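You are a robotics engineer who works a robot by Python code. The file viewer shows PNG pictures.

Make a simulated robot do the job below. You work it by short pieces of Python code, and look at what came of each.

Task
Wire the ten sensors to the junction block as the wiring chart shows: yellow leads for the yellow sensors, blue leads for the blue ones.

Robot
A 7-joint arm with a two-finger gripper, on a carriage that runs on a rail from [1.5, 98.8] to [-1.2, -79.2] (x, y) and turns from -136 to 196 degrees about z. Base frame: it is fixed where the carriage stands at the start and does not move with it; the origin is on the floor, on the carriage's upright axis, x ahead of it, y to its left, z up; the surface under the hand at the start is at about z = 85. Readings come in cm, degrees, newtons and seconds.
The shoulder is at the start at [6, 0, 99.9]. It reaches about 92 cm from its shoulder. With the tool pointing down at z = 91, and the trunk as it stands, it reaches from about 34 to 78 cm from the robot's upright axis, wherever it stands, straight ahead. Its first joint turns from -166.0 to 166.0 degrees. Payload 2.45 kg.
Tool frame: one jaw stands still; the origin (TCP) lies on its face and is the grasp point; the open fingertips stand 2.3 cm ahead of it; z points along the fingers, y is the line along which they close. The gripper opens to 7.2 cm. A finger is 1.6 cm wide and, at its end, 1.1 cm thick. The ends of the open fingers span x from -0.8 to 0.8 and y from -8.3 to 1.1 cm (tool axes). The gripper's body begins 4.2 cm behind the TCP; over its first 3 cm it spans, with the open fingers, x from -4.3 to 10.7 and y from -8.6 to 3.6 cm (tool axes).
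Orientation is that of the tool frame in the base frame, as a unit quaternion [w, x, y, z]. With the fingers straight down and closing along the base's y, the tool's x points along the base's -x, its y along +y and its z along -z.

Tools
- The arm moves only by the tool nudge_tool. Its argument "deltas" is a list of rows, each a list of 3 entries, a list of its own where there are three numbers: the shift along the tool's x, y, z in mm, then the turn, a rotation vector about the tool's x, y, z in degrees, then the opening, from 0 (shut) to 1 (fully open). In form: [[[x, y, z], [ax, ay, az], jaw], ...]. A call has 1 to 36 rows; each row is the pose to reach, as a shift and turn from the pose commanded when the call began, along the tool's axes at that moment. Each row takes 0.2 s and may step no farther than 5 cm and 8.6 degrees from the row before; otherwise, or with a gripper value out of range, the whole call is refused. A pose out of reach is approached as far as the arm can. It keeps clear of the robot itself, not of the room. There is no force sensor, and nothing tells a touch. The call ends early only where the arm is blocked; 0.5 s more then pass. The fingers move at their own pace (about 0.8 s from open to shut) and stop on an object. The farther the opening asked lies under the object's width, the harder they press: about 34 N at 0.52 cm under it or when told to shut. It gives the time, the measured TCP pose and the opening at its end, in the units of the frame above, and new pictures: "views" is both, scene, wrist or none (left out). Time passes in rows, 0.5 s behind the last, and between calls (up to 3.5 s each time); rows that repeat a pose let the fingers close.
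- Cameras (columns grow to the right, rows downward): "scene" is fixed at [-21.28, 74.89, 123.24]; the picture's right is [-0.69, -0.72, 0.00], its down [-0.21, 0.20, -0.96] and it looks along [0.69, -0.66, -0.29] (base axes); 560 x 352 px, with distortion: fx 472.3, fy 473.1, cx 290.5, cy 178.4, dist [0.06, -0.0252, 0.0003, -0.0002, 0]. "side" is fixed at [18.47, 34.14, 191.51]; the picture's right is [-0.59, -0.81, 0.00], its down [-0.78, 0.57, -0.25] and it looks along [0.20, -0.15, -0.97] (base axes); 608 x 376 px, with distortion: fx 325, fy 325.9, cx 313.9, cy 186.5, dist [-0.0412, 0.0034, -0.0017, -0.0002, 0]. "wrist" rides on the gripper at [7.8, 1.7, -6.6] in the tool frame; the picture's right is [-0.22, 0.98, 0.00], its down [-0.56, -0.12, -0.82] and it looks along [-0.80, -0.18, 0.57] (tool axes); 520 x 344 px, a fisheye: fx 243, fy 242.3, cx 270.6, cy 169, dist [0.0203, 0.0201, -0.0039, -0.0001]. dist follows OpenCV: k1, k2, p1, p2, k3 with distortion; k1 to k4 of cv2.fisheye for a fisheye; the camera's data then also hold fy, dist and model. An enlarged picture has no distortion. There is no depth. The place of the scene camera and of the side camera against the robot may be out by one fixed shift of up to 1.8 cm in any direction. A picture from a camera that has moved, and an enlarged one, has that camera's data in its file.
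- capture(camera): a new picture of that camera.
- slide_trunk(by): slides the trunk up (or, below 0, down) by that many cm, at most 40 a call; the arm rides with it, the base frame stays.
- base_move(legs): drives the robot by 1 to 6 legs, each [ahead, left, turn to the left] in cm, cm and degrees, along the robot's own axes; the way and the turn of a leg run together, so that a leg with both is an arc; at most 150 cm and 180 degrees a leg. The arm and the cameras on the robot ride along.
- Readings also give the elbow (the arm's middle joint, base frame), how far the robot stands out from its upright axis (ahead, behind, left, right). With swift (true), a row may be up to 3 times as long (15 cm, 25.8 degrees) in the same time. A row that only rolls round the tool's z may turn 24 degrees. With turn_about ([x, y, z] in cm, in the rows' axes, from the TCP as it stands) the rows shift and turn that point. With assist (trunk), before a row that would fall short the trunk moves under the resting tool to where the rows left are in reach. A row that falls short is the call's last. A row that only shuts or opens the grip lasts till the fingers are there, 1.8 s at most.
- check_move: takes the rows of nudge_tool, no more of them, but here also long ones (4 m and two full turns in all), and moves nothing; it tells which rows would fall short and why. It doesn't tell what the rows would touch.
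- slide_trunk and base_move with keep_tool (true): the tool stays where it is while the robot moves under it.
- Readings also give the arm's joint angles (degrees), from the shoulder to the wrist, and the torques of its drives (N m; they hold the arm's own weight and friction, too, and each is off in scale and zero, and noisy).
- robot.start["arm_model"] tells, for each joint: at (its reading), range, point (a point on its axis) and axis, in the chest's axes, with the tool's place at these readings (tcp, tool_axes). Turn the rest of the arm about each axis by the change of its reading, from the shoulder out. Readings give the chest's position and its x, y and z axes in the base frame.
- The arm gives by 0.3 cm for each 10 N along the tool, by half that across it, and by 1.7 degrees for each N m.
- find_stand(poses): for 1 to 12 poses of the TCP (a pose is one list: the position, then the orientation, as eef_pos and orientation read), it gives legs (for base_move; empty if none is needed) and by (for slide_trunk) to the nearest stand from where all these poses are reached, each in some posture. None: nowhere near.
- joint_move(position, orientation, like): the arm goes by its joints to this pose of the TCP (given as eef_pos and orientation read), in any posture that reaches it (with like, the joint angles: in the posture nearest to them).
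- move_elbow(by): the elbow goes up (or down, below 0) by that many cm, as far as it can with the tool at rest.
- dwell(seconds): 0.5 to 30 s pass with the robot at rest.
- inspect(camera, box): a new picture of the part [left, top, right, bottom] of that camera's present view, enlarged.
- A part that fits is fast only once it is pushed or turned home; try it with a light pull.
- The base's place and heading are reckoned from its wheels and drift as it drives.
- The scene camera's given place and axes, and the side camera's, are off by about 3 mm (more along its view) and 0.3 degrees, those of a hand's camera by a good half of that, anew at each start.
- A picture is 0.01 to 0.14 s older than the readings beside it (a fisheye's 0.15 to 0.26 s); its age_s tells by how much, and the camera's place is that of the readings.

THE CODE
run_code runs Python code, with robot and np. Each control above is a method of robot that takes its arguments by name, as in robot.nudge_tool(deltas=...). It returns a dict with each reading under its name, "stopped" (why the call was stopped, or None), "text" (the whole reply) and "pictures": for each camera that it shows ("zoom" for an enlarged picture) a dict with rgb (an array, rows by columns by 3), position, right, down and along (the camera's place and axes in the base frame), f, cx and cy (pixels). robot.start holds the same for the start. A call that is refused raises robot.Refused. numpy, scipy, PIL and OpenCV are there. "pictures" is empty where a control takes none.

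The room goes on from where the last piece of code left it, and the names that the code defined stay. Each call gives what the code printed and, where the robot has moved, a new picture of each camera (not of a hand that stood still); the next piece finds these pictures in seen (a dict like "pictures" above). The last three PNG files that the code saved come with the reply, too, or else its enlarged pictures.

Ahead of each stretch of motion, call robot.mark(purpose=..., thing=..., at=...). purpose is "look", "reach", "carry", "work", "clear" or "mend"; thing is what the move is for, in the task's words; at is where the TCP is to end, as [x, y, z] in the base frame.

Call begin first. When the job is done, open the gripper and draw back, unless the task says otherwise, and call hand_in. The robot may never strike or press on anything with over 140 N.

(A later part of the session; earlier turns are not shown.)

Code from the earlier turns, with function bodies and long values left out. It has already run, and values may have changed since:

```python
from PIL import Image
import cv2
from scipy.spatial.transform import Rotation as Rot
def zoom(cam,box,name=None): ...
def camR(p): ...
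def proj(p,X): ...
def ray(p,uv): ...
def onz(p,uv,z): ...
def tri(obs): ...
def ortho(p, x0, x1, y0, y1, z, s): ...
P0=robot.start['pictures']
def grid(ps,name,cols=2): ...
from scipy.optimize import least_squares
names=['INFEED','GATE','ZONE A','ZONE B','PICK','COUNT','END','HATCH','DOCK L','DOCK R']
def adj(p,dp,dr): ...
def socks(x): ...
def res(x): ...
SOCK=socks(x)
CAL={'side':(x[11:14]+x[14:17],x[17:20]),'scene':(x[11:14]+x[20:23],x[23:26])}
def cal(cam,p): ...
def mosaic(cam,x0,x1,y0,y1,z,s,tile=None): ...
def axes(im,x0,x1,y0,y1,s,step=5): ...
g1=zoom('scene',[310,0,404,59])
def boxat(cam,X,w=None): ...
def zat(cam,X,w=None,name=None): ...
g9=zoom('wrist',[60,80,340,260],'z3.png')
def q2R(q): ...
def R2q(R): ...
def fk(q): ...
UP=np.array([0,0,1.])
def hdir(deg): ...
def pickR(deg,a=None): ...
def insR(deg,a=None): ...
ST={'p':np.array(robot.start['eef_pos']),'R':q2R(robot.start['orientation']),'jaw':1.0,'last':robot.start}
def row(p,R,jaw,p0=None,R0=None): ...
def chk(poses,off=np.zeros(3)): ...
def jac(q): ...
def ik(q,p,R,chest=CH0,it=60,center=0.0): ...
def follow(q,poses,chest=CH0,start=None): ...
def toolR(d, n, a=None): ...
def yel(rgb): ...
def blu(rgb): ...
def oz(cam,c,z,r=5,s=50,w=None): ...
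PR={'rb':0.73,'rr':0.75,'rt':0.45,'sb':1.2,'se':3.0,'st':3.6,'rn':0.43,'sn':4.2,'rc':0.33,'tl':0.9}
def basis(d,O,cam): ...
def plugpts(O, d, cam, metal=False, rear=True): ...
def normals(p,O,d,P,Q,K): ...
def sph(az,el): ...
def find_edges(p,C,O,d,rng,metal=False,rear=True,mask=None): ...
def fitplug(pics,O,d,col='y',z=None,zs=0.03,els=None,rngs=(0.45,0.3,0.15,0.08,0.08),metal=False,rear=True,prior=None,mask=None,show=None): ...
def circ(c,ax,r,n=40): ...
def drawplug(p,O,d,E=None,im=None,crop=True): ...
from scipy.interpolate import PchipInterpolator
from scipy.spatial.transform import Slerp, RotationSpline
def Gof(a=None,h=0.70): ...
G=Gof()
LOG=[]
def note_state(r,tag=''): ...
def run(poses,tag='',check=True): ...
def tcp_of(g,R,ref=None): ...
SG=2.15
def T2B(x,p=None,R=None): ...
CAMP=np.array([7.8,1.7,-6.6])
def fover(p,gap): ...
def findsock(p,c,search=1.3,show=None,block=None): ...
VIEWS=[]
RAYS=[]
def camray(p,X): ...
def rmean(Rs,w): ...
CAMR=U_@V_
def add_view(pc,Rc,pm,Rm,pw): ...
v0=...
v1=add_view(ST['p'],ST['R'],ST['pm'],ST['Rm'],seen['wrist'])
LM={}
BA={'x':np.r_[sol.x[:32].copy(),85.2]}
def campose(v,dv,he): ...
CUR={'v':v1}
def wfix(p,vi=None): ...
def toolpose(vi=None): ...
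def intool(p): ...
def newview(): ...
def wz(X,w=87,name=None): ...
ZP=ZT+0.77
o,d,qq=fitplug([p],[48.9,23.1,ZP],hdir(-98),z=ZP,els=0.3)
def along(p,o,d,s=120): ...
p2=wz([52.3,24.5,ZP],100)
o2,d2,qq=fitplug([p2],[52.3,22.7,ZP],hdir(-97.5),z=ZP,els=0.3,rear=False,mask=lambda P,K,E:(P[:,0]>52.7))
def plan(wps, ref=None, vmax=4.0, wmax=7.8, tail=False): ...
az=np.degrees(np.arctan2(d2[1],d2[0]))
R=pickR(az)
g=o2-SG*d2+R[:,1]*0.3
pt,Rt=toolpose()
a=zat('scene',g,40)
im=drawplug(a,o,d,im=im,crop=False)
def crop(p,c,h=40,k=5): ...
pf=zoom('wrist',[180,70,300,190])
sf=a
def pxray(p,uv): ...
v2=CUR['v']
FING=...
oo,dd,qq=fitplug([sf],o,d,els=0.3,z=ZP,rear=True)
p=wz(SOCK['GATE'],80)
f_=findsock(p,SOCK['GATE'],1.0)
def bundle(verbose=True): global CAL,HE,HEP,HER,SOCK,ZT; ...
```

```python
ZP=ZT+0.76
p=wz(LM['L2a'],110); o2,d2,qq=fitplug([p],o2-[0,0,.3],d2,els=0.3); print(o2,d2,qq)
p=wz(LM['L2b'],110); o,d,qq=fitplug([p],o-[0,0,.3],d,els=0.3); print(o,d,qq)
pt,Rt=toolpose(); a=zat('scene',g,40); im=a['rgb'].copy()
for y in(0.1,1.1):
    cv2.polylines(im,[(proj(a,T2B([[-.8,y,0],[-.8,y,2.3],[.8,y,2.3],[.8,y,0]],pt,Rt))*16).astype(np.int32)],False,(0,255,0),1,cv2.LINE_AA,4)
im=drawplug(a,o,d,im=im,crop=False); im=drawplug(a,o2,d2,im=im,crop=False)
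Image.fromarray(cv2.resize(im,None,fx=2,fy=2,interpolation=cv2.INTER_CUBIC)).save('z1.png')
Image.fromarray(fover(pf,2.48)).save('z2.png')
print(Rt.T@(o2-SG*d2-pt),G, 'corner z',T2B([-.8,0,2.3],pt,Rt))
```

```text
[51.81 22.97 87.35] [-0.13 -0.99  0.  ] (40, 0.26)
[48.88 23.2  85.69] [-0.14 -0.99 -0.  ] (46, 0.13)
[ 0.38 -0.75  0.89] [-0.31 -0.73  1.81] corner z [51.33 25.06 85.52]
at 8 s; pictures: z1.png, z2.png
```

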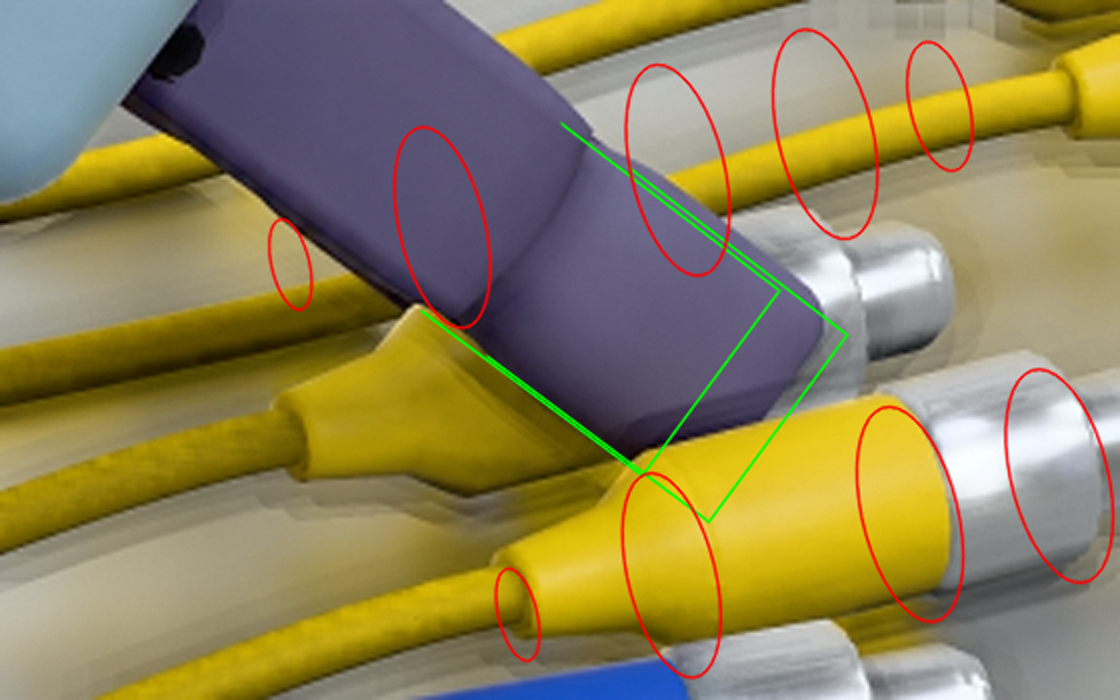

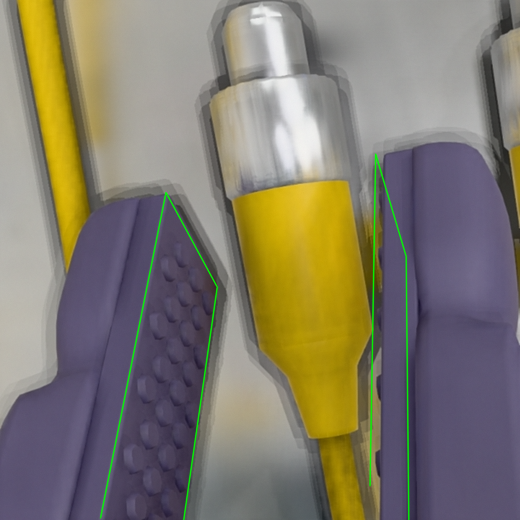

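```python
PR.update(rb=0.70,rr=0.75,rt=0.46,sb=1.17,se=2.98,st=3.35,rn=0.44,sn=4.13,rc=0.31,tl=0.91)
def boxpts(lo,hi,st=0.8):
    ax=[np.linspace(l,h,max(2,int(np.ceil((h-l)/st))+1)) for l,h in zip(lo,hi)]; P=np.array(np.meshgrid(*ax)).reshape(3,-1).T
    return P[(np.isclose(P,lo)|np.isclose(P,hi)).any(1)]
def handpts(gap):
    cam=boxpts([-1.6,-1.6,-3.2],[1.6,1.6,0.1])@CAMR+CAMP
    fl=np.vstack([circ([0,0,z],[0,0,1],4.1,20) for z in(-8.5,-10,-11.5)]+[circ([0,0,z],[0,0,1],5.5,20) for z in(-14,-18)])
    return {'body':boxpts([-2.7,-8.5,-8.3],[2.7,3.5,-4.2]),'box':boxpts([-4.3,-5,-8.7],[-2.7,3.0,-4.7]),'cam':cam,'wrist':fl,
      'fix':np.vstack([boxpts([-.8,0,-.5],[.8,1.15,2.3],.4),boxpts([-.85,0,-4.2],[.85,1.5,-.5],.5)]),'mov':np.vstack([boxpts([-.8,-gap-1.15,-.5],[.8,-gap,2.3],.4),boxpts([-.85,-gap-1.5,-4.2],[.85,-gap,-.5],.5)])}
FILLED=[]
def obstacles():
    B={'block':([38.3,-11.0,80],[50.9,13.2,SOCK[1][2]]),'rail':([62.8,-34.5,80],[68.5,36,ZT+2.6]),'cheese':([25,-100,80],[60,-58.5,100])}
    for k in names: c=SOCK[k]; B[k]=([c[0]-2.1,c[1]-1.6,80],[c[0]+1.8,c[1]+1.6,c[2]])
    for k in FILLED: c=SOCK[k]; B['plug%s'%k]=([c[0]-.7,c[1]-.7,c[2]],[c[0]+.7,c[1]+.7,c[2]+4.1])
    return B
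def clear(poses,lim=0.8,skip=()):
    B=obstacles(); out={}
    for i,(p,R,j) in enumerate(poses):
        for nm,P in handpts(max(j*7.2,1.4)).items():
            X=P@R.T+p; ds={'table':(X[:,2]-ZT).min(),'chart':((70.5+(X[:,2]-85)*0.3-X[:,0])+np.maximum(0,np.abs(X[:,1]-3)-25)).min()}
            for k,(lo,hi) in B.items():
                q=np.maximum(np.array(lo)-X,X-np.array(hi)); ds[k]=(np.linalg.norm(np.maximum(q,0),axis=1)+np.minimum(q.max(1),0)).min()
            for k,v in ds.items():
                if v<lim and k not in skip and v<out.get((nm,k),(9,))[0]: out[(nm,k)]=(round(float(v),2),i)
    return out
def grip(tag='grip'):
    return run([(ST['p'],ST['R'],0.0)],tag)
g[2]-=0.42
run(plan([(g,R,None,0.5)])+[],'seat')
grip()
robot.mark(purpose='carry',thing='yellow lead, first plug to the INFEED sensor',at=tcp_of(SOCK['INFEED']+[0,0,SG],insR(20)))
newview(); pg=zoom('wrist',[205,55,325,175],'z1.png')
Ri=insR(20); s_=SOCK['INFEED']
ps=plan([(g+[0,0,5],R,None,2.5),(s_+[-3,-1,8.5],Ri),(s_+[0,0,4.3],Ri,None,2.0)],tail=True); print(len(ps),clear(ps))
```

```text
[seat] t=8.1 stop=None tcp=[51.59 26.1  87.31] dpos=[ 0.1  -0.11  0.03] drot=[-0.12  0.1  -0.17] gap=2.36 q=[-47.  43. -14.  71. -65. 123. -87.] chestz=81.99
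[grip] t=8.9 stop=None tcp=[51.7  26.37 87.24] dpos=[ 0.21  0.16 -0.04] drot=[-0.12  0.1  -0.17] gap=1.3 q=[-47.  43. -14.  71. -65. 123. -87.] chestz=81.99
22 {}
at 9 s; pictures: scene, wrist, side, z1.png
```

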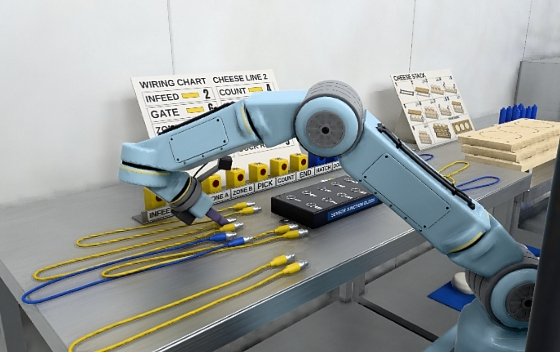

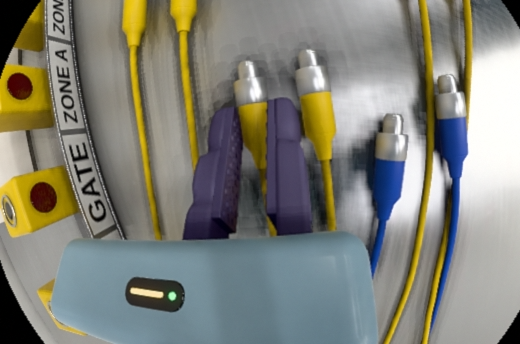

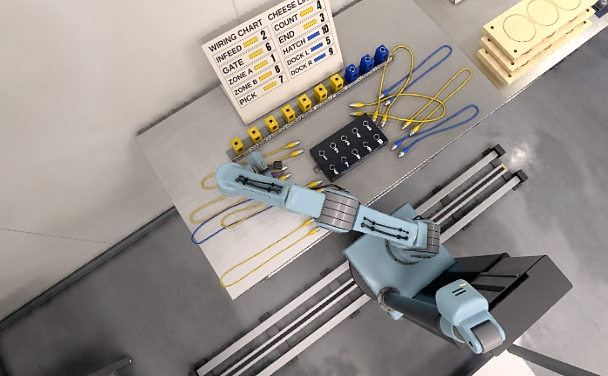

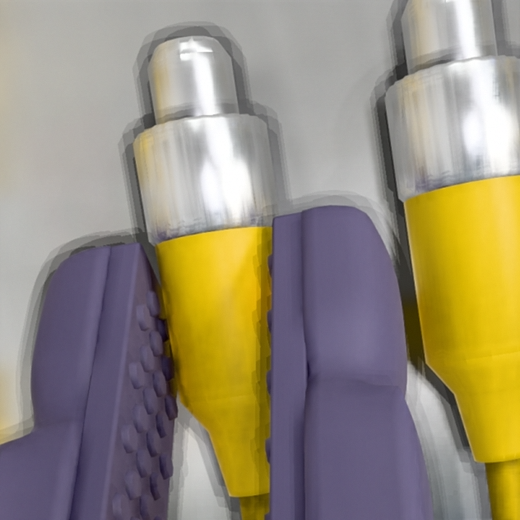

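```python
run(ps,'hover INFEED'); newview()
ph=zoom('wrist',[200,20,320,140]); a=zat('scene',s_+[0,0,2.5],60); b=zat('side',s_,60)
grid([ph,a,b],'z1.png')
```

```text
[hover INFEED] t=13.6 stop=None tcp=[64.64 31.49 96.68] dpos=[ 0.05 -0.08 -0.01] drot=[-0.04 -0.17  0.05] gap=1.3 q=[-40.  28. -15.  82.  -8.  31.   2.] chestz=81.96
at 14 s; pictures: scene, wrist, side, z1.png
```

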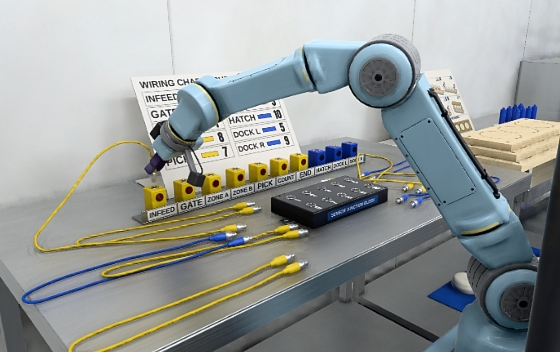

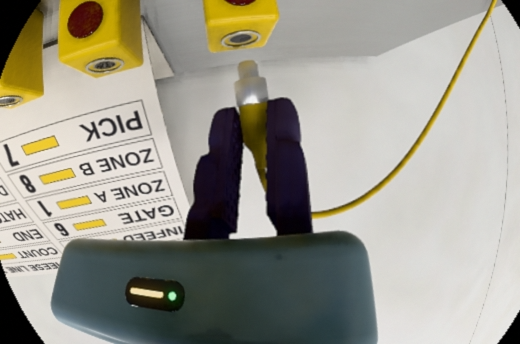

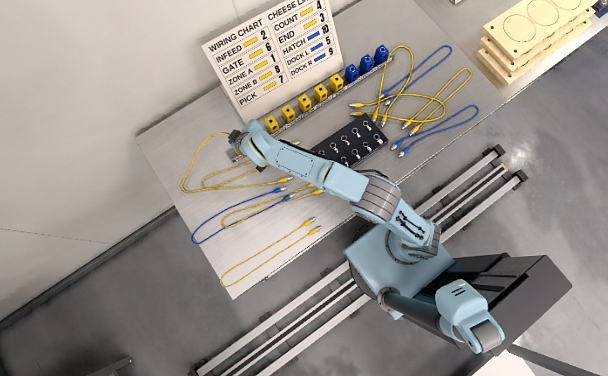

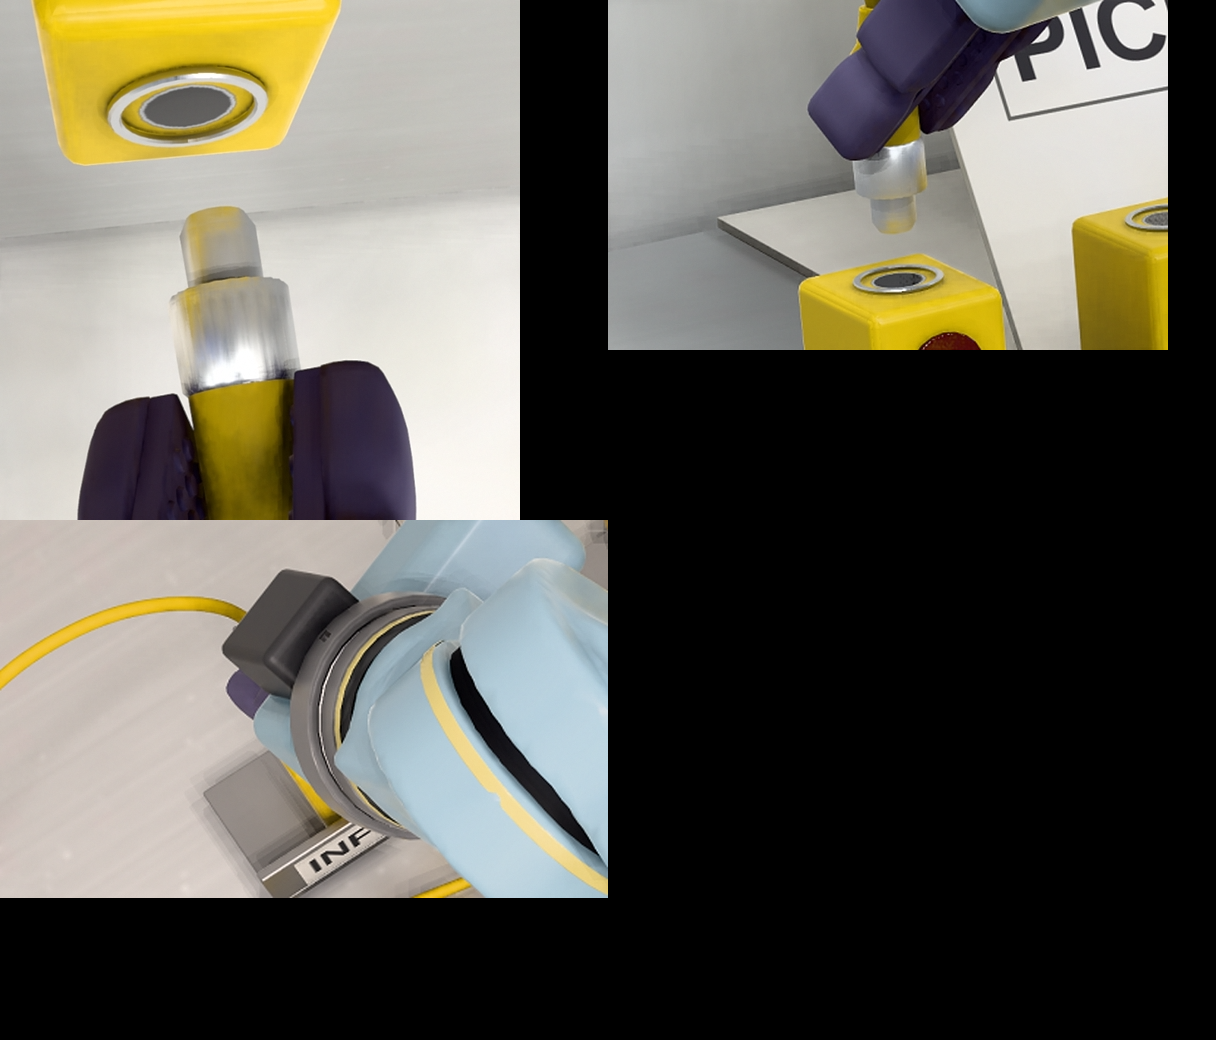

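```python
def see_sockets(keys,search=0.5,minq=0.6,show=None):
    for k in keys:
        u,v=proj(wfix(CUR['pw']),SOCK[k])[0]
        if not(30<u<490 and 4<v<335): continue
        p=wz(SOCK[k],80); f_=findsock(p,SOCK[k],search,show)
        if f_ is None: print(k,'not found'); continue
        good=f_[2]>minq and 0.5<f_[1]<0.55
        print(' sock',k,f_[0]-SOCK[k],round(f_[1],3),round(f_[2],2),'used' if good else '')
        if good: RAYS.append((k,CUR['v'],camray(p,f_[0]),0.001))
sh=[]; see_sockets(['INFEED','GATE','ZONE A'],show=sh); s=bundle()
pt,Rt=toolpose(); s_=SOCK['INFEED']
O0=T2B(G,pt,Rt)-[0,0,SG]; ph=wz(O0+[0,0,.5],90); a=zat('scene',s_+[0,0,2.5],50)
def handmask(P,K,E): 
    return ~((K==0)&((P-pt)@Rt[:,1]>-0.7))
sh2=[]
o,d,qq=fitplug([ph],O0,-UP,metal=True,rear=False,mask=handmask,rngs=(.3,.2,.1,.06,.05),prior=lambda o,d:np.array([(d@Rt[:,1])/0.03,(d@(Rt@[-.707,0,.707]))/0.05]),show=sh2); print('wrist',o-s_,d,qq,Rt.T@(o-SG*d-pt))
o,d,qq=fitplug([ph,a],O0,-UP,metal=True,rear=False,mask=lambda P,K,E:handmask(P,K,E)&(K!=0)&((K!=2)|(len(P)>0)),rngs=(.3,.2,.1,.06,.05),show=sh2); print('both',o-s_,d,qq,Rt.T@(o-SG*d-pt))
f_=findsock(a,s_,0.3,sh); print('scene sock',f_[0]-s_,f_[1:])
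grid(sh2+sh,'z1.png',3)
```

```text
sock INFEED [-0.3  -0.15  0.  ] 0.512 1.0 used
 sock GATE [-0.27  0.03  0.  ] 0.512 1.0 used
grid [44.597, 1.123, 88.705, -0.016, 4.599, 5.987, 65.782, 0.783, 91.271, -0.016, 6.793] 
 sd [0.045, 0.046, 0.046, 0.002, 0.008, 0.016, 0.056, 0.045, 0.04, 0.002, 0.011] 
 cams [ 0.96 -0.03 -1.21 -0.1   0.1   0.13  0.09  0.02 -0.06  0.16 -0.1  -0.21  0.17  0.21  0.07] 
 HE [-0.32  0.02  0.34 -0.04 -0.2   0.07] [0.03 0.02 0.03 0.08 0.09 0.08] table 85.056 0.059 e 0.089 rms 0.21 1.38 fing [0.4 1.3 1.  2.9 1.5 0.1 0.6 0.7 5. ]
 dv [[0.03, -0.01, -0.04, 0.0, 0.04, 0.06], [-0.03, -0.05, -0.03, 0.01, -0.02, -0.02], [-0.0, 0.0, 0.0, -0.0, -0.0, -0.0], [-0.01, 0.06, 0.07, 0.02, -0.0, -0.0]]
wrist [-0.32  0.06  2.25] [-0.  0. -1.] (45, 0.04) [-0.07 -0.61  1.62]
both [-0.33  0.15  2.24] [-0.01  0.01 -1.  ] (55, 0.43) [-0.09 -0.55  1.64]
scene sock [-0.04  0.03  0.  ] (np.float64(0.521554849943581), 0.8611111111111112, 1.036797285079956)
at 14 s; pictures: z1.png
```

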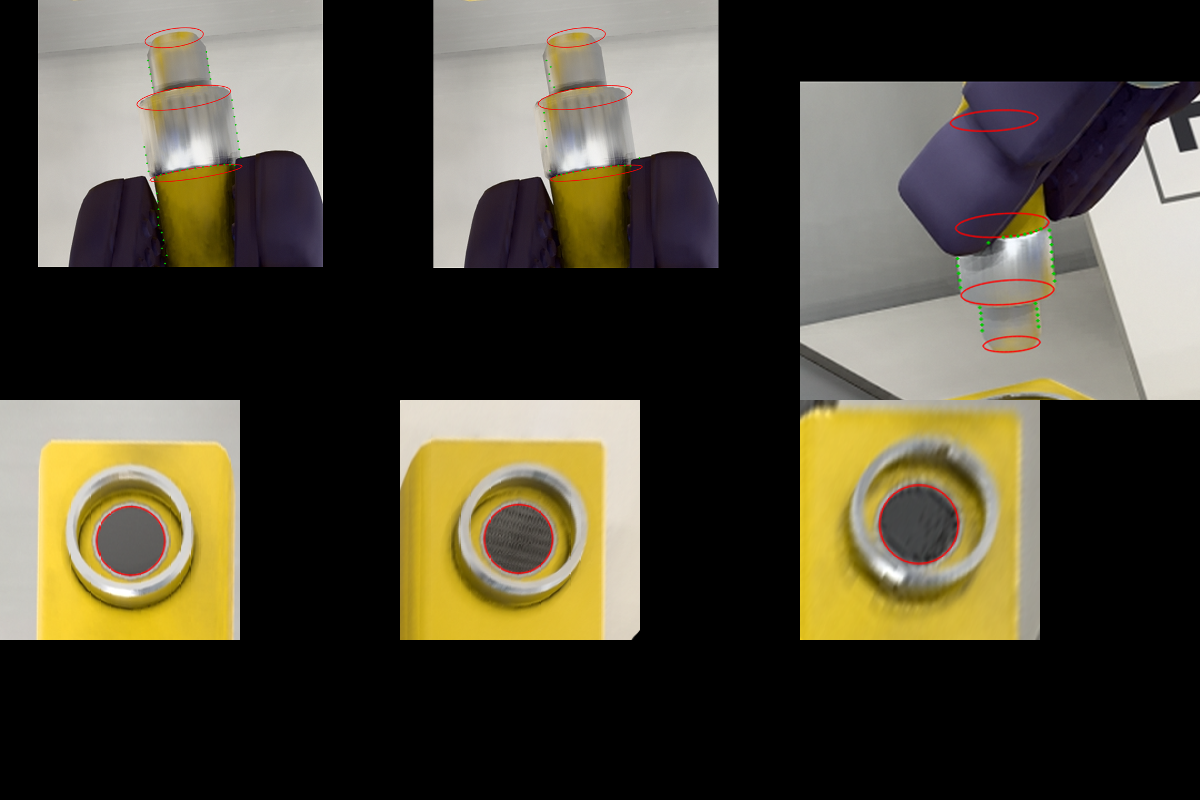

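```python
off=np.array([-0.16,0.083,2.25]); gc=ST['p']+ST['R']@G; R=ST['R']
g1_=gc-[off[0],off[1],1.0]; g2_=gc-off
robot.mark(purpose='work',thing='push the yellow plug home in the INFEED sensor',at=tcp_of(g2_,R))
run(plan([(g1_,R,None,0.6),(g2_,R,None,0.35)],tail=True),'push'); newview()
print(ST['last']['joint torques'],LOG[-2][6])
ph=zoom('wrist',[200,20,320,140]); a=zat('scene',s_+[0,0,2.5],50)
grid([ph,a],'z1.png')
```

```text
[push] t=15.5 stop=None tcp=[64.68 31.56 95.02] dpos=[-0.07  0.08  0.58] drot=[ 0.14 -0.61  0.08] gap=1.3 q=[-40.  28. -15.  84.  -7.  27.   3.] chestz=81.97
[0.65, -15.33, -1.47, -4.01, -0.11, 0.48, -0.13] [-0.16, -22.6, -0.9, -8.72, -0.03, -1.0, -0.22]
at 16 s; pictures: scene, wrist, side, z1.png
```

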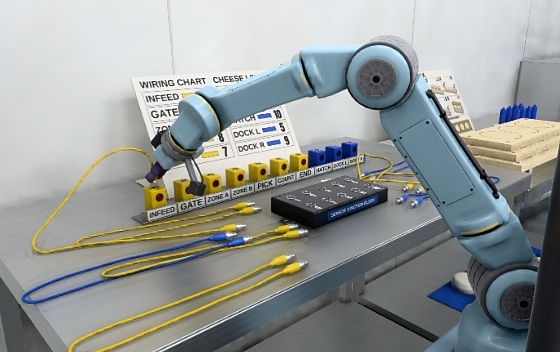

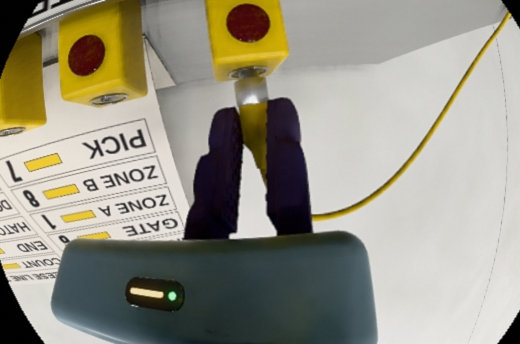

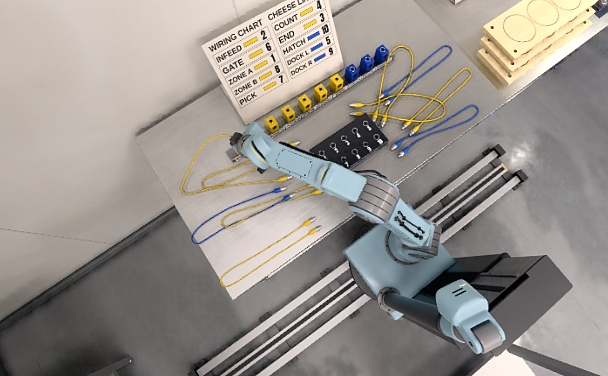

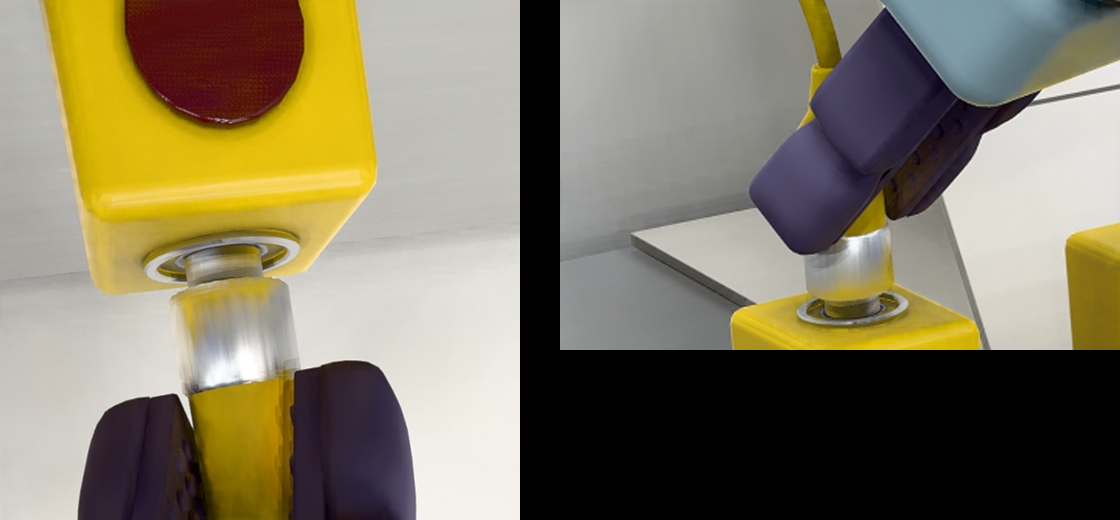

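```python
def force(i1=-1,i0=-2):
    q=np.array(LOG[i1][5]); p,R_,pts,axs=fk(q); p=p+R_@G; J=np.cross(axs,p-pts)/100
    dt=np.array(LOG[i1][6])-np.array(LOG[i0][6]); return -np.linalg.lstsq(J,dt,rcond=None)[0]
print(force())
run(plan([(g2_-[0,0,0.5],R,None,0.25)],tail=True),'push2'); newview(); print(force(-1,-3))
ph=zoom('wrist',[200,20,320,140]); a=zat('scene',s_+[0,0,2.5],50)
grid([ph,a],'z1.png')
```

```text
[-1.49  1.12 10.76]
[push2] t=16.6 stop=None tcp=[64.53 31.56 94.62] dpos=[-0.22  0.08  0.68] drot=[ 0.27 -0.74  0.13] gap=1.3 q=[-40.  28. -15.  85.  -7.  26.   4.] chestz=81.97
[ 0.86  2.8  10.12]
at 17 s; pictures: scene, wrist, side, z1.png
```

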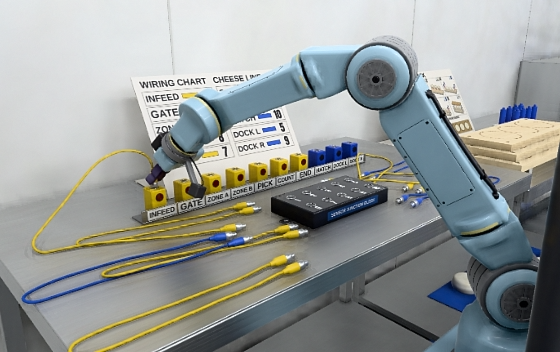

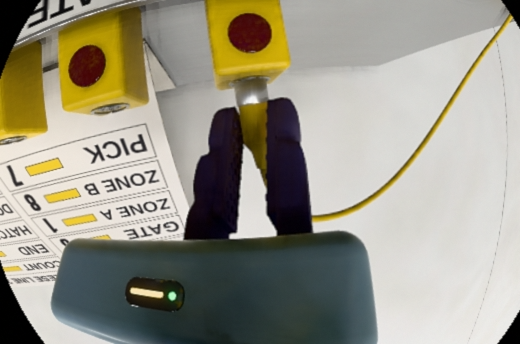

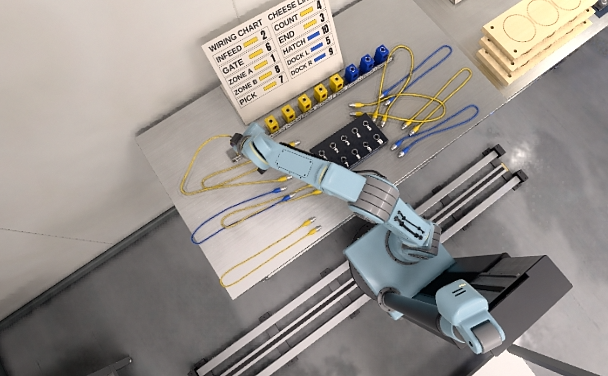

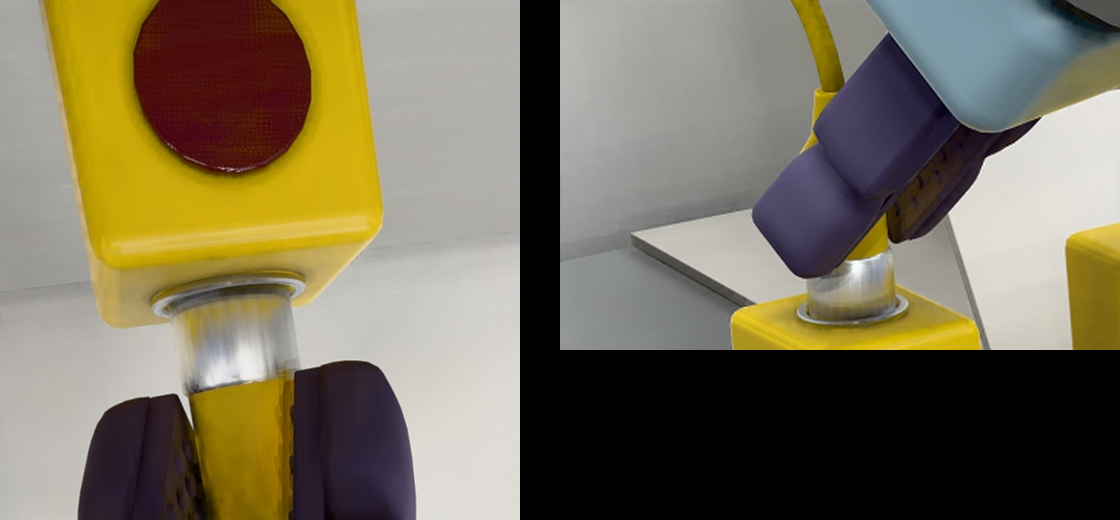

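```python
def seat_scene(k,show=None,col='y'):
    s0=SOCK[k]; a=zat('scene',s0+[0,0,1.5],50)
    o,d,qq=fitplug([a],s0+[0,0,0.05],-UP,col=col,metal=False,rear=False,mask=lambda P,K,E:K==2,rngs=(.4,.2,.1),prior=lambda o,d:np.r_[(o-s0)[:2]/0.005,d[:2]/0.002],show=show)
    return round(o[2]-s0[2],3),qq
sh=[]; print('before',seat_scene('INFEED',sh))
run(plan([(g2_-[0,0,0.8],R,None,0.3)],tail=True),'push3'); newview(); print(force(-1,-4))
print('after',seat_scene('INFEED',sh))
grid(sh+[zoom('wrist',[200,20,320,140])],'z1.png',3)
```

```text
before (np.float64(0.017), (7, 0.01))
[push3] t=17.1 stop=None tcp=[64.52 31.55 94.61] dpos=[-0.23  0.07  0.97] drot=[ 0.38 -0.98  0.28] gap=1.3 q=[-40.  28. -15.  85.  -7.  25.   4.] chestz=81.87
[ 2.34  3.55 14.59]
after (np.float64(0.007), (7, 0.01))
at 17 s; pictures: scene, wrist, side, z1.png
```

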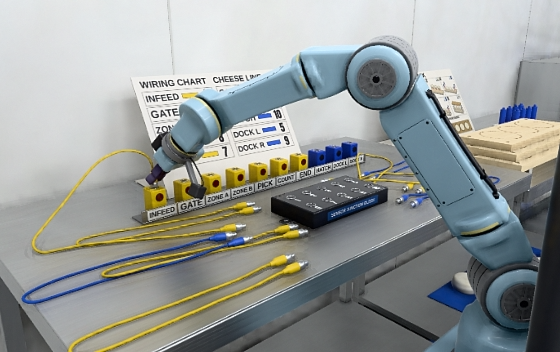

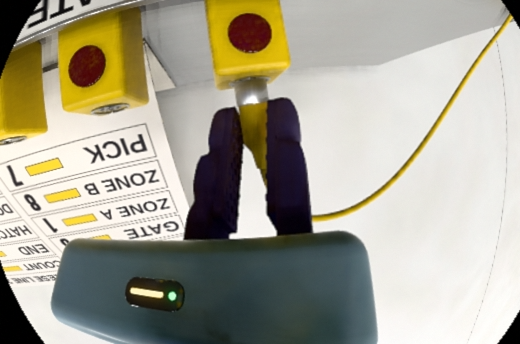

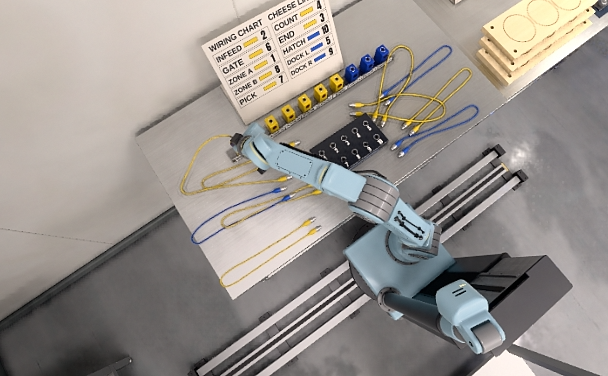

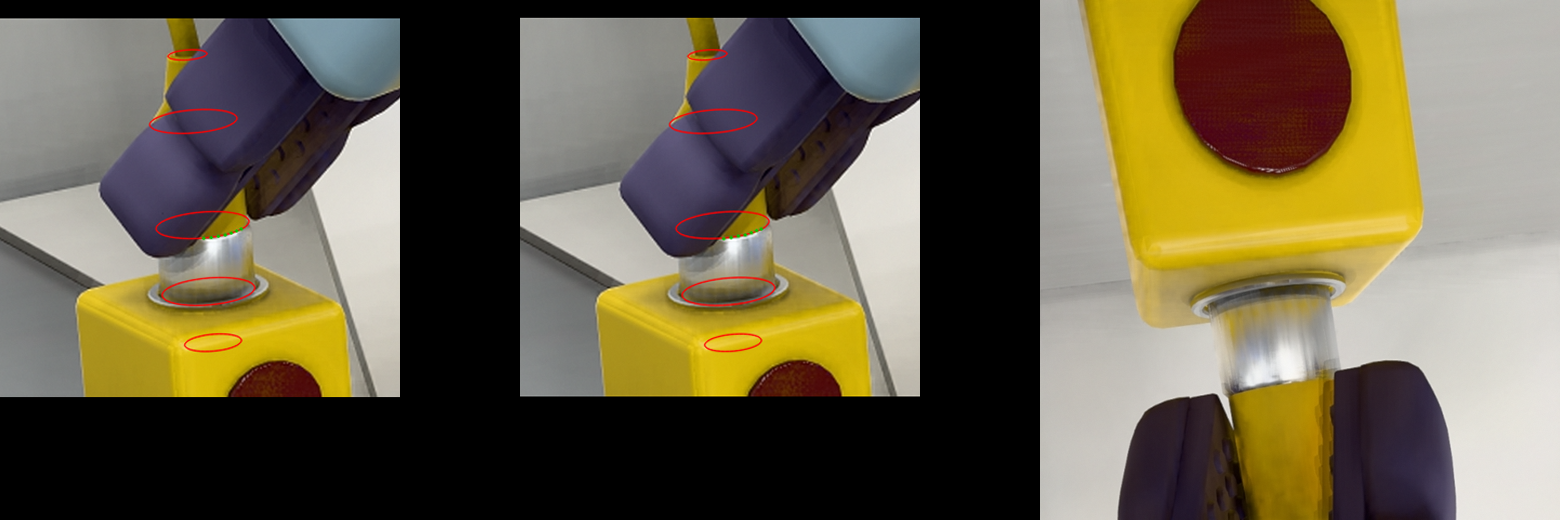

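```python
run(plan([(g2_+[0,0,0.35],R,None,0.6)],tail=True),'pull'); print(force(-1,-5))
sh=[]; print('pulled',seat_scene('INFEED',sh))
grid(sh+[zoom('wrist',[200,20,320,140])],'z1.png',3)
```

```text
[pull] t=18.2 stop=None tcp=[64.69 31.56 94.54] dpos=[-0.06  0.08 -0.25] drot=[-0.03  0.35  0.08] gap=1.3 q=[-40.  29. -14.  84.  -7.  28.   3.] chestz=81.91
[-5.42  1.08 -4.87]
pulled (np.float64(0.05), (8, 0.01))
at 18 s; pictures: scene, wrist, side, z1.png
```

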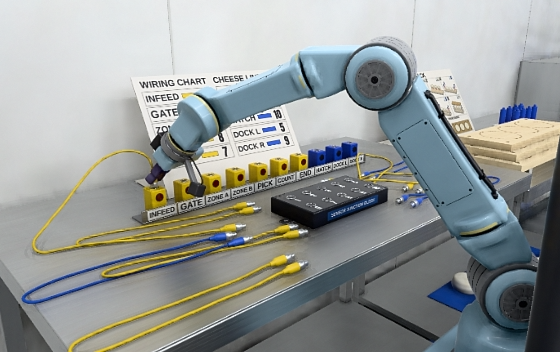

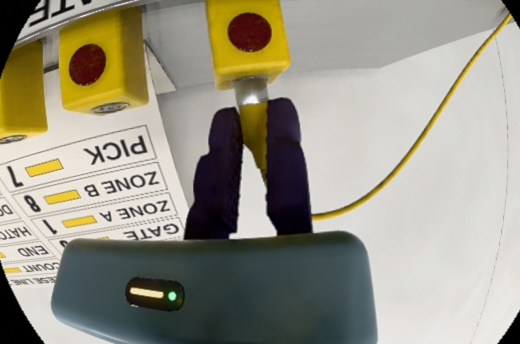

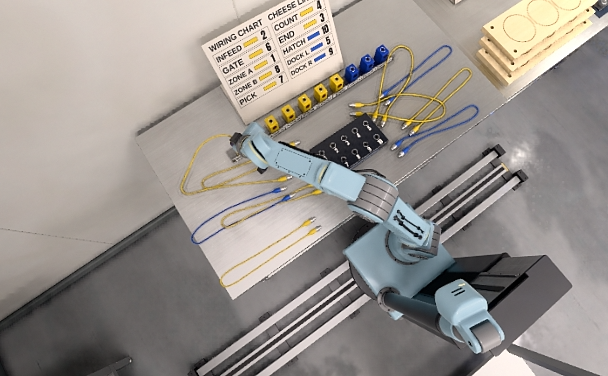

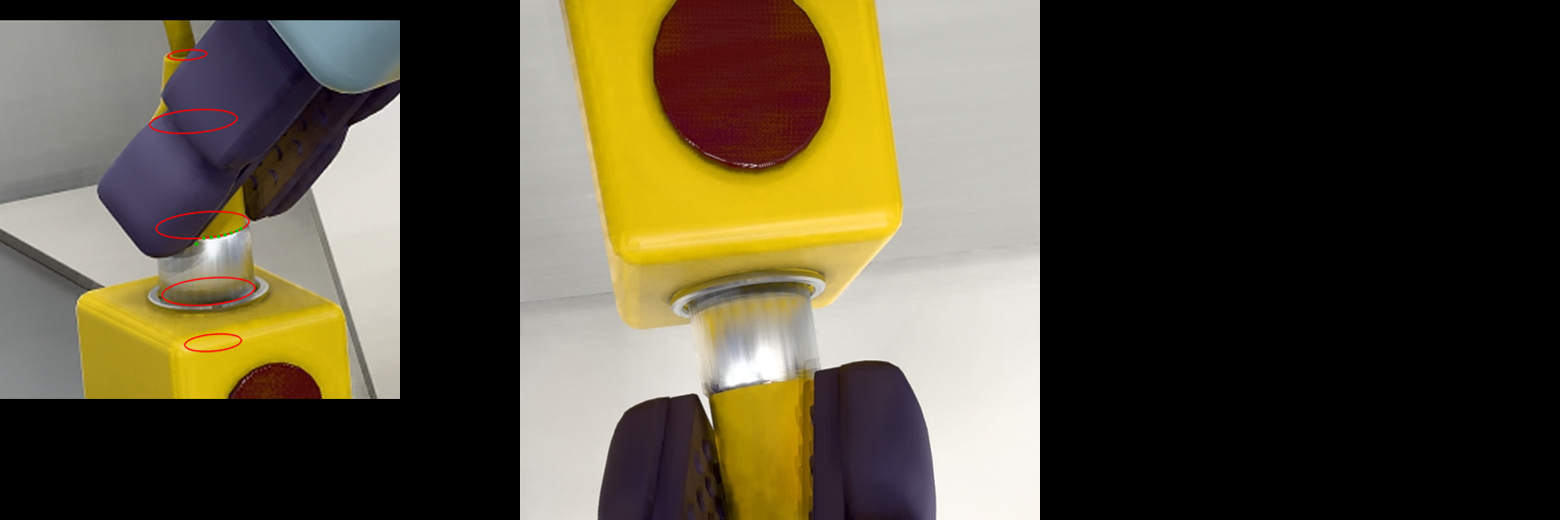

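```python
FILLED.append('INFEED'); ZP=ZT+0.75
def smap(x0=22,x1=78,y0=-5,y1=65,name='z1.png',s=15):
    im=mosaic('side',x0,x1,y0,y1,ZP,s); axes(im,x0,x1,y0,y1,s).save(name)
smap()
zoom('scene',[10,120,330,320],'z2.png');
```

```text
at 18 s; pictures: z1.png, z2.png
```

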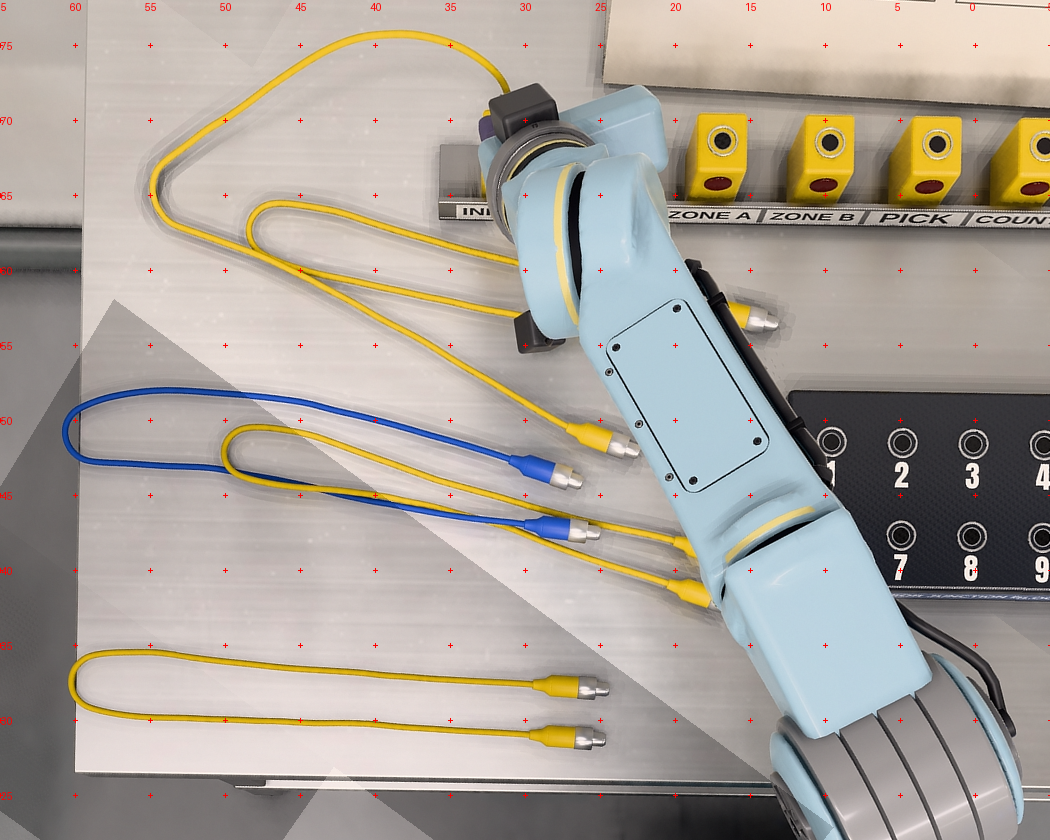

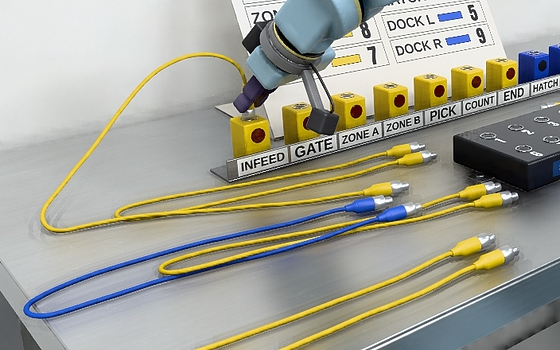

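```python
import time
PR.update(rr=0.758,rt=0.466)
def azof(d): return float(np.degrees(np.arctan2(d[1],d[0])))
def side_plug(O,az,col='y',z=None,show=None,els=1):
    O=np.array([O[0],O[1],ZP if z is None else z]); p=zat('side',O-1.8*hdir(az))
    o,d,qq=fitplug([p],O,hdir(az),col=col,z=O[2],els=els,rngs=(0.6,0.45,0.3,0.15,0.08),show=show); print('side',o,round(azof(d),1),qq); return o,d
def release_wps(back=7.0,gap=2.6):
    R=ST['R']; gc=ST['p']+R@G; g1=gc+R[:,1]*0.35
    return [(g1-R[:,2]*0.3,R,gap,0.25),(g1-R[:,2]*back,R,None,2.5)]
def let_go(gap=2.6):
    R=ST['R']; return [(ST['p']+R[:,1]*0.1,R,gap/7.2),(ST['p']+R[:,1]*0.3,R,gap/7.2)]
def reach(o,az,thing,lat=0.3,gap=2.4,via=(),a=None,h=5.0,back=7.0,go=True,prev='',side=1.0):
    R=pickR(az,a); g=np.array(o)-SG*hdir(az)+R[:,1]*lat; g[2]=o[2]
    R0=ST['R']; b=ST['p']+R0@G+R0[:,1]*0.3-R0[:,2]*back
    wps=[(b,R0,gap,2.5)]+list(via)+[(g+[0,0,h+3]+R[:,1]*side,R),(g+[0,0,h]+R[:,1]*side,R,None,2.0)]
    lg=let_go(max(gap,2.4)); sv=dict(ST); ST['p'],ST['R'],ST['jaw']=lg[-1]
    first=plan(wps,tail=True); ST.update(sv)
    fin=[(g+[0,0,dz]-R@Gof(a),R,gap/7.2) for dz in(0,1.5,3)]
    print('rows',len(first)+2,'way',clear(first[3:]),'grasp',clear(fin,1.0))
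    if go:
        n=next(i for i,p in enumerate(first) if np.linalg.norm(p[0]-ST['p'])>0.6*back)
        robot.mark(purpose='clear',thing=prev,at=tcp_of(b,R0))
        ps=lg+first
        if n>0:
            run(ps[:n+2],'clear',check=False); ps=ps[n+2:]
        robot.mark(purpose='reach',thing=thing,at=tcp_of(g,R))
        run(ps,'reach'); newview()
def locate(o,az,col='y',z=None,zs=0.04,els=1.0,w=90,mask=None,show=None):
    o=np.array(o,float); p=wz(o-1.8*hdir(az),w); sh=[] if show is None else show
    o2,d2,qq=fitplug([p],o,hdir(az),col=col,z=o[2] if z is None else z,zs=zs,els=els,mask=mask,rngs=(0.5,0.35,0.2,0.1,0.06),show=sh)
    print('wrist',o2,round(azof(d2),1),'el',round(float(np.degrees(np.arcsin(d2[2]))),1),qq,'moved',o2-o)
    if show is None: grid(sh,'z1.png',1)
    return o2,d2
o=LM['L1b']+1.8*hdir(-103.5); print(o)
reach(o,-97,'yellow lead for ZONE A, first plug',lat=1.3,gap=3.4,side=0.3,go=False)
```

```text
[53.32 14.85 85.81]
rows 23 way {} grasp {('fix', 'table'): (0.05, 0), ('mov', 'table'): (0.05, 0)}
at 18 s; pictures: none, as the robot has not moved
```

```python
def clear_off(thing,back=7.0,gap=2.6,up=0.0):
    R0=ST['R']; b=ST['p']+R0@G+R0[:,1]*0.3-R0[:,2]*back+[0,0,up]
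    robot.mark(purpose='clear',thing=thing,at=tcp_of(b,R0))
    lg=let_go(gap); sv=dict(ST); ST['p'],ST['R'],ST['jaw']=lg[-1]
    ps=plan([(b,R0,None,2.5)]); ST.update(sv)
    run(lg+ps,'clear',check=False)
def reach(o,az,thing,lat=0.3,gap=2.4,via=(),a=None,h=5.0,go=True,side=1.0,purpose='reach'):
    R=pickR(az,a); g=np.array(o)-SG*hdir(az)+R[:,1]*lat; g[2]=o[2]
    wps=list(via)+[(g+[0,0,h+3]+R[:,1]*side,R),(g+[0,0,h]+R[:,1]*side,R,None,2.0)]
    w=wps[0]; wps[0]=(w[0],w[1],gap,w[3] if len(w)>3 else None)
    ps=plan(wps,tail=True)
    fin=[(g+[0,0,dz]-R@Gof(a),R,gap/7.2) for dz in(0,1.5,3)]
    cw=clear(ps); print('rows',len(ps),'way',cw,'grasp',{k:v for k,v in clear(fin,1.0).items() if k not in(('fix','table'),('mov','table'))})
    if go:
        assert all(v[0]>0.3 for v in cw.values()),'way not clear'
        robot.mark(purpose=purpose,thing=thing,at=tcp_of(g,R)); run(ps,'reach'); newview()
clear_off('yellow plug in the INFEED sensor',gap=3.4)
reach(o,-97,'yellow lead for ZONE A, first plug',lat=1.3,gap=3.4,side=0.2)
o,d=locate(o,-103.5)
```

```text
[clear] t=19.9 stop=None tcp=[59.95 30.07 99.65] dpos=[-0.05 -0.   -0.09] drot=[ 0.08  0.01 -0.03] gap=3.45 q=[-44.  20. -17.  89. -11.  32.   4.] chestz=81.92
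rows 18 way {} grasp {}
[reach] t=23.6 stop=None tcp=[51.46 18.3  92.16] dpos=[-0.04 -0.01 -0.14] drot=[-0.23  0.21 -0.36] gap=3.45 q=[-43.  33. -16.  80. -67. 118. -91.] chestz=81.96
wrist [53.31 14.9  85.83] -103.2 el -0.6 (49, 0.3) moved [-0.02  0.05  0.03]
at 24 s; pictures: scene, wrist, side, z1.png
```

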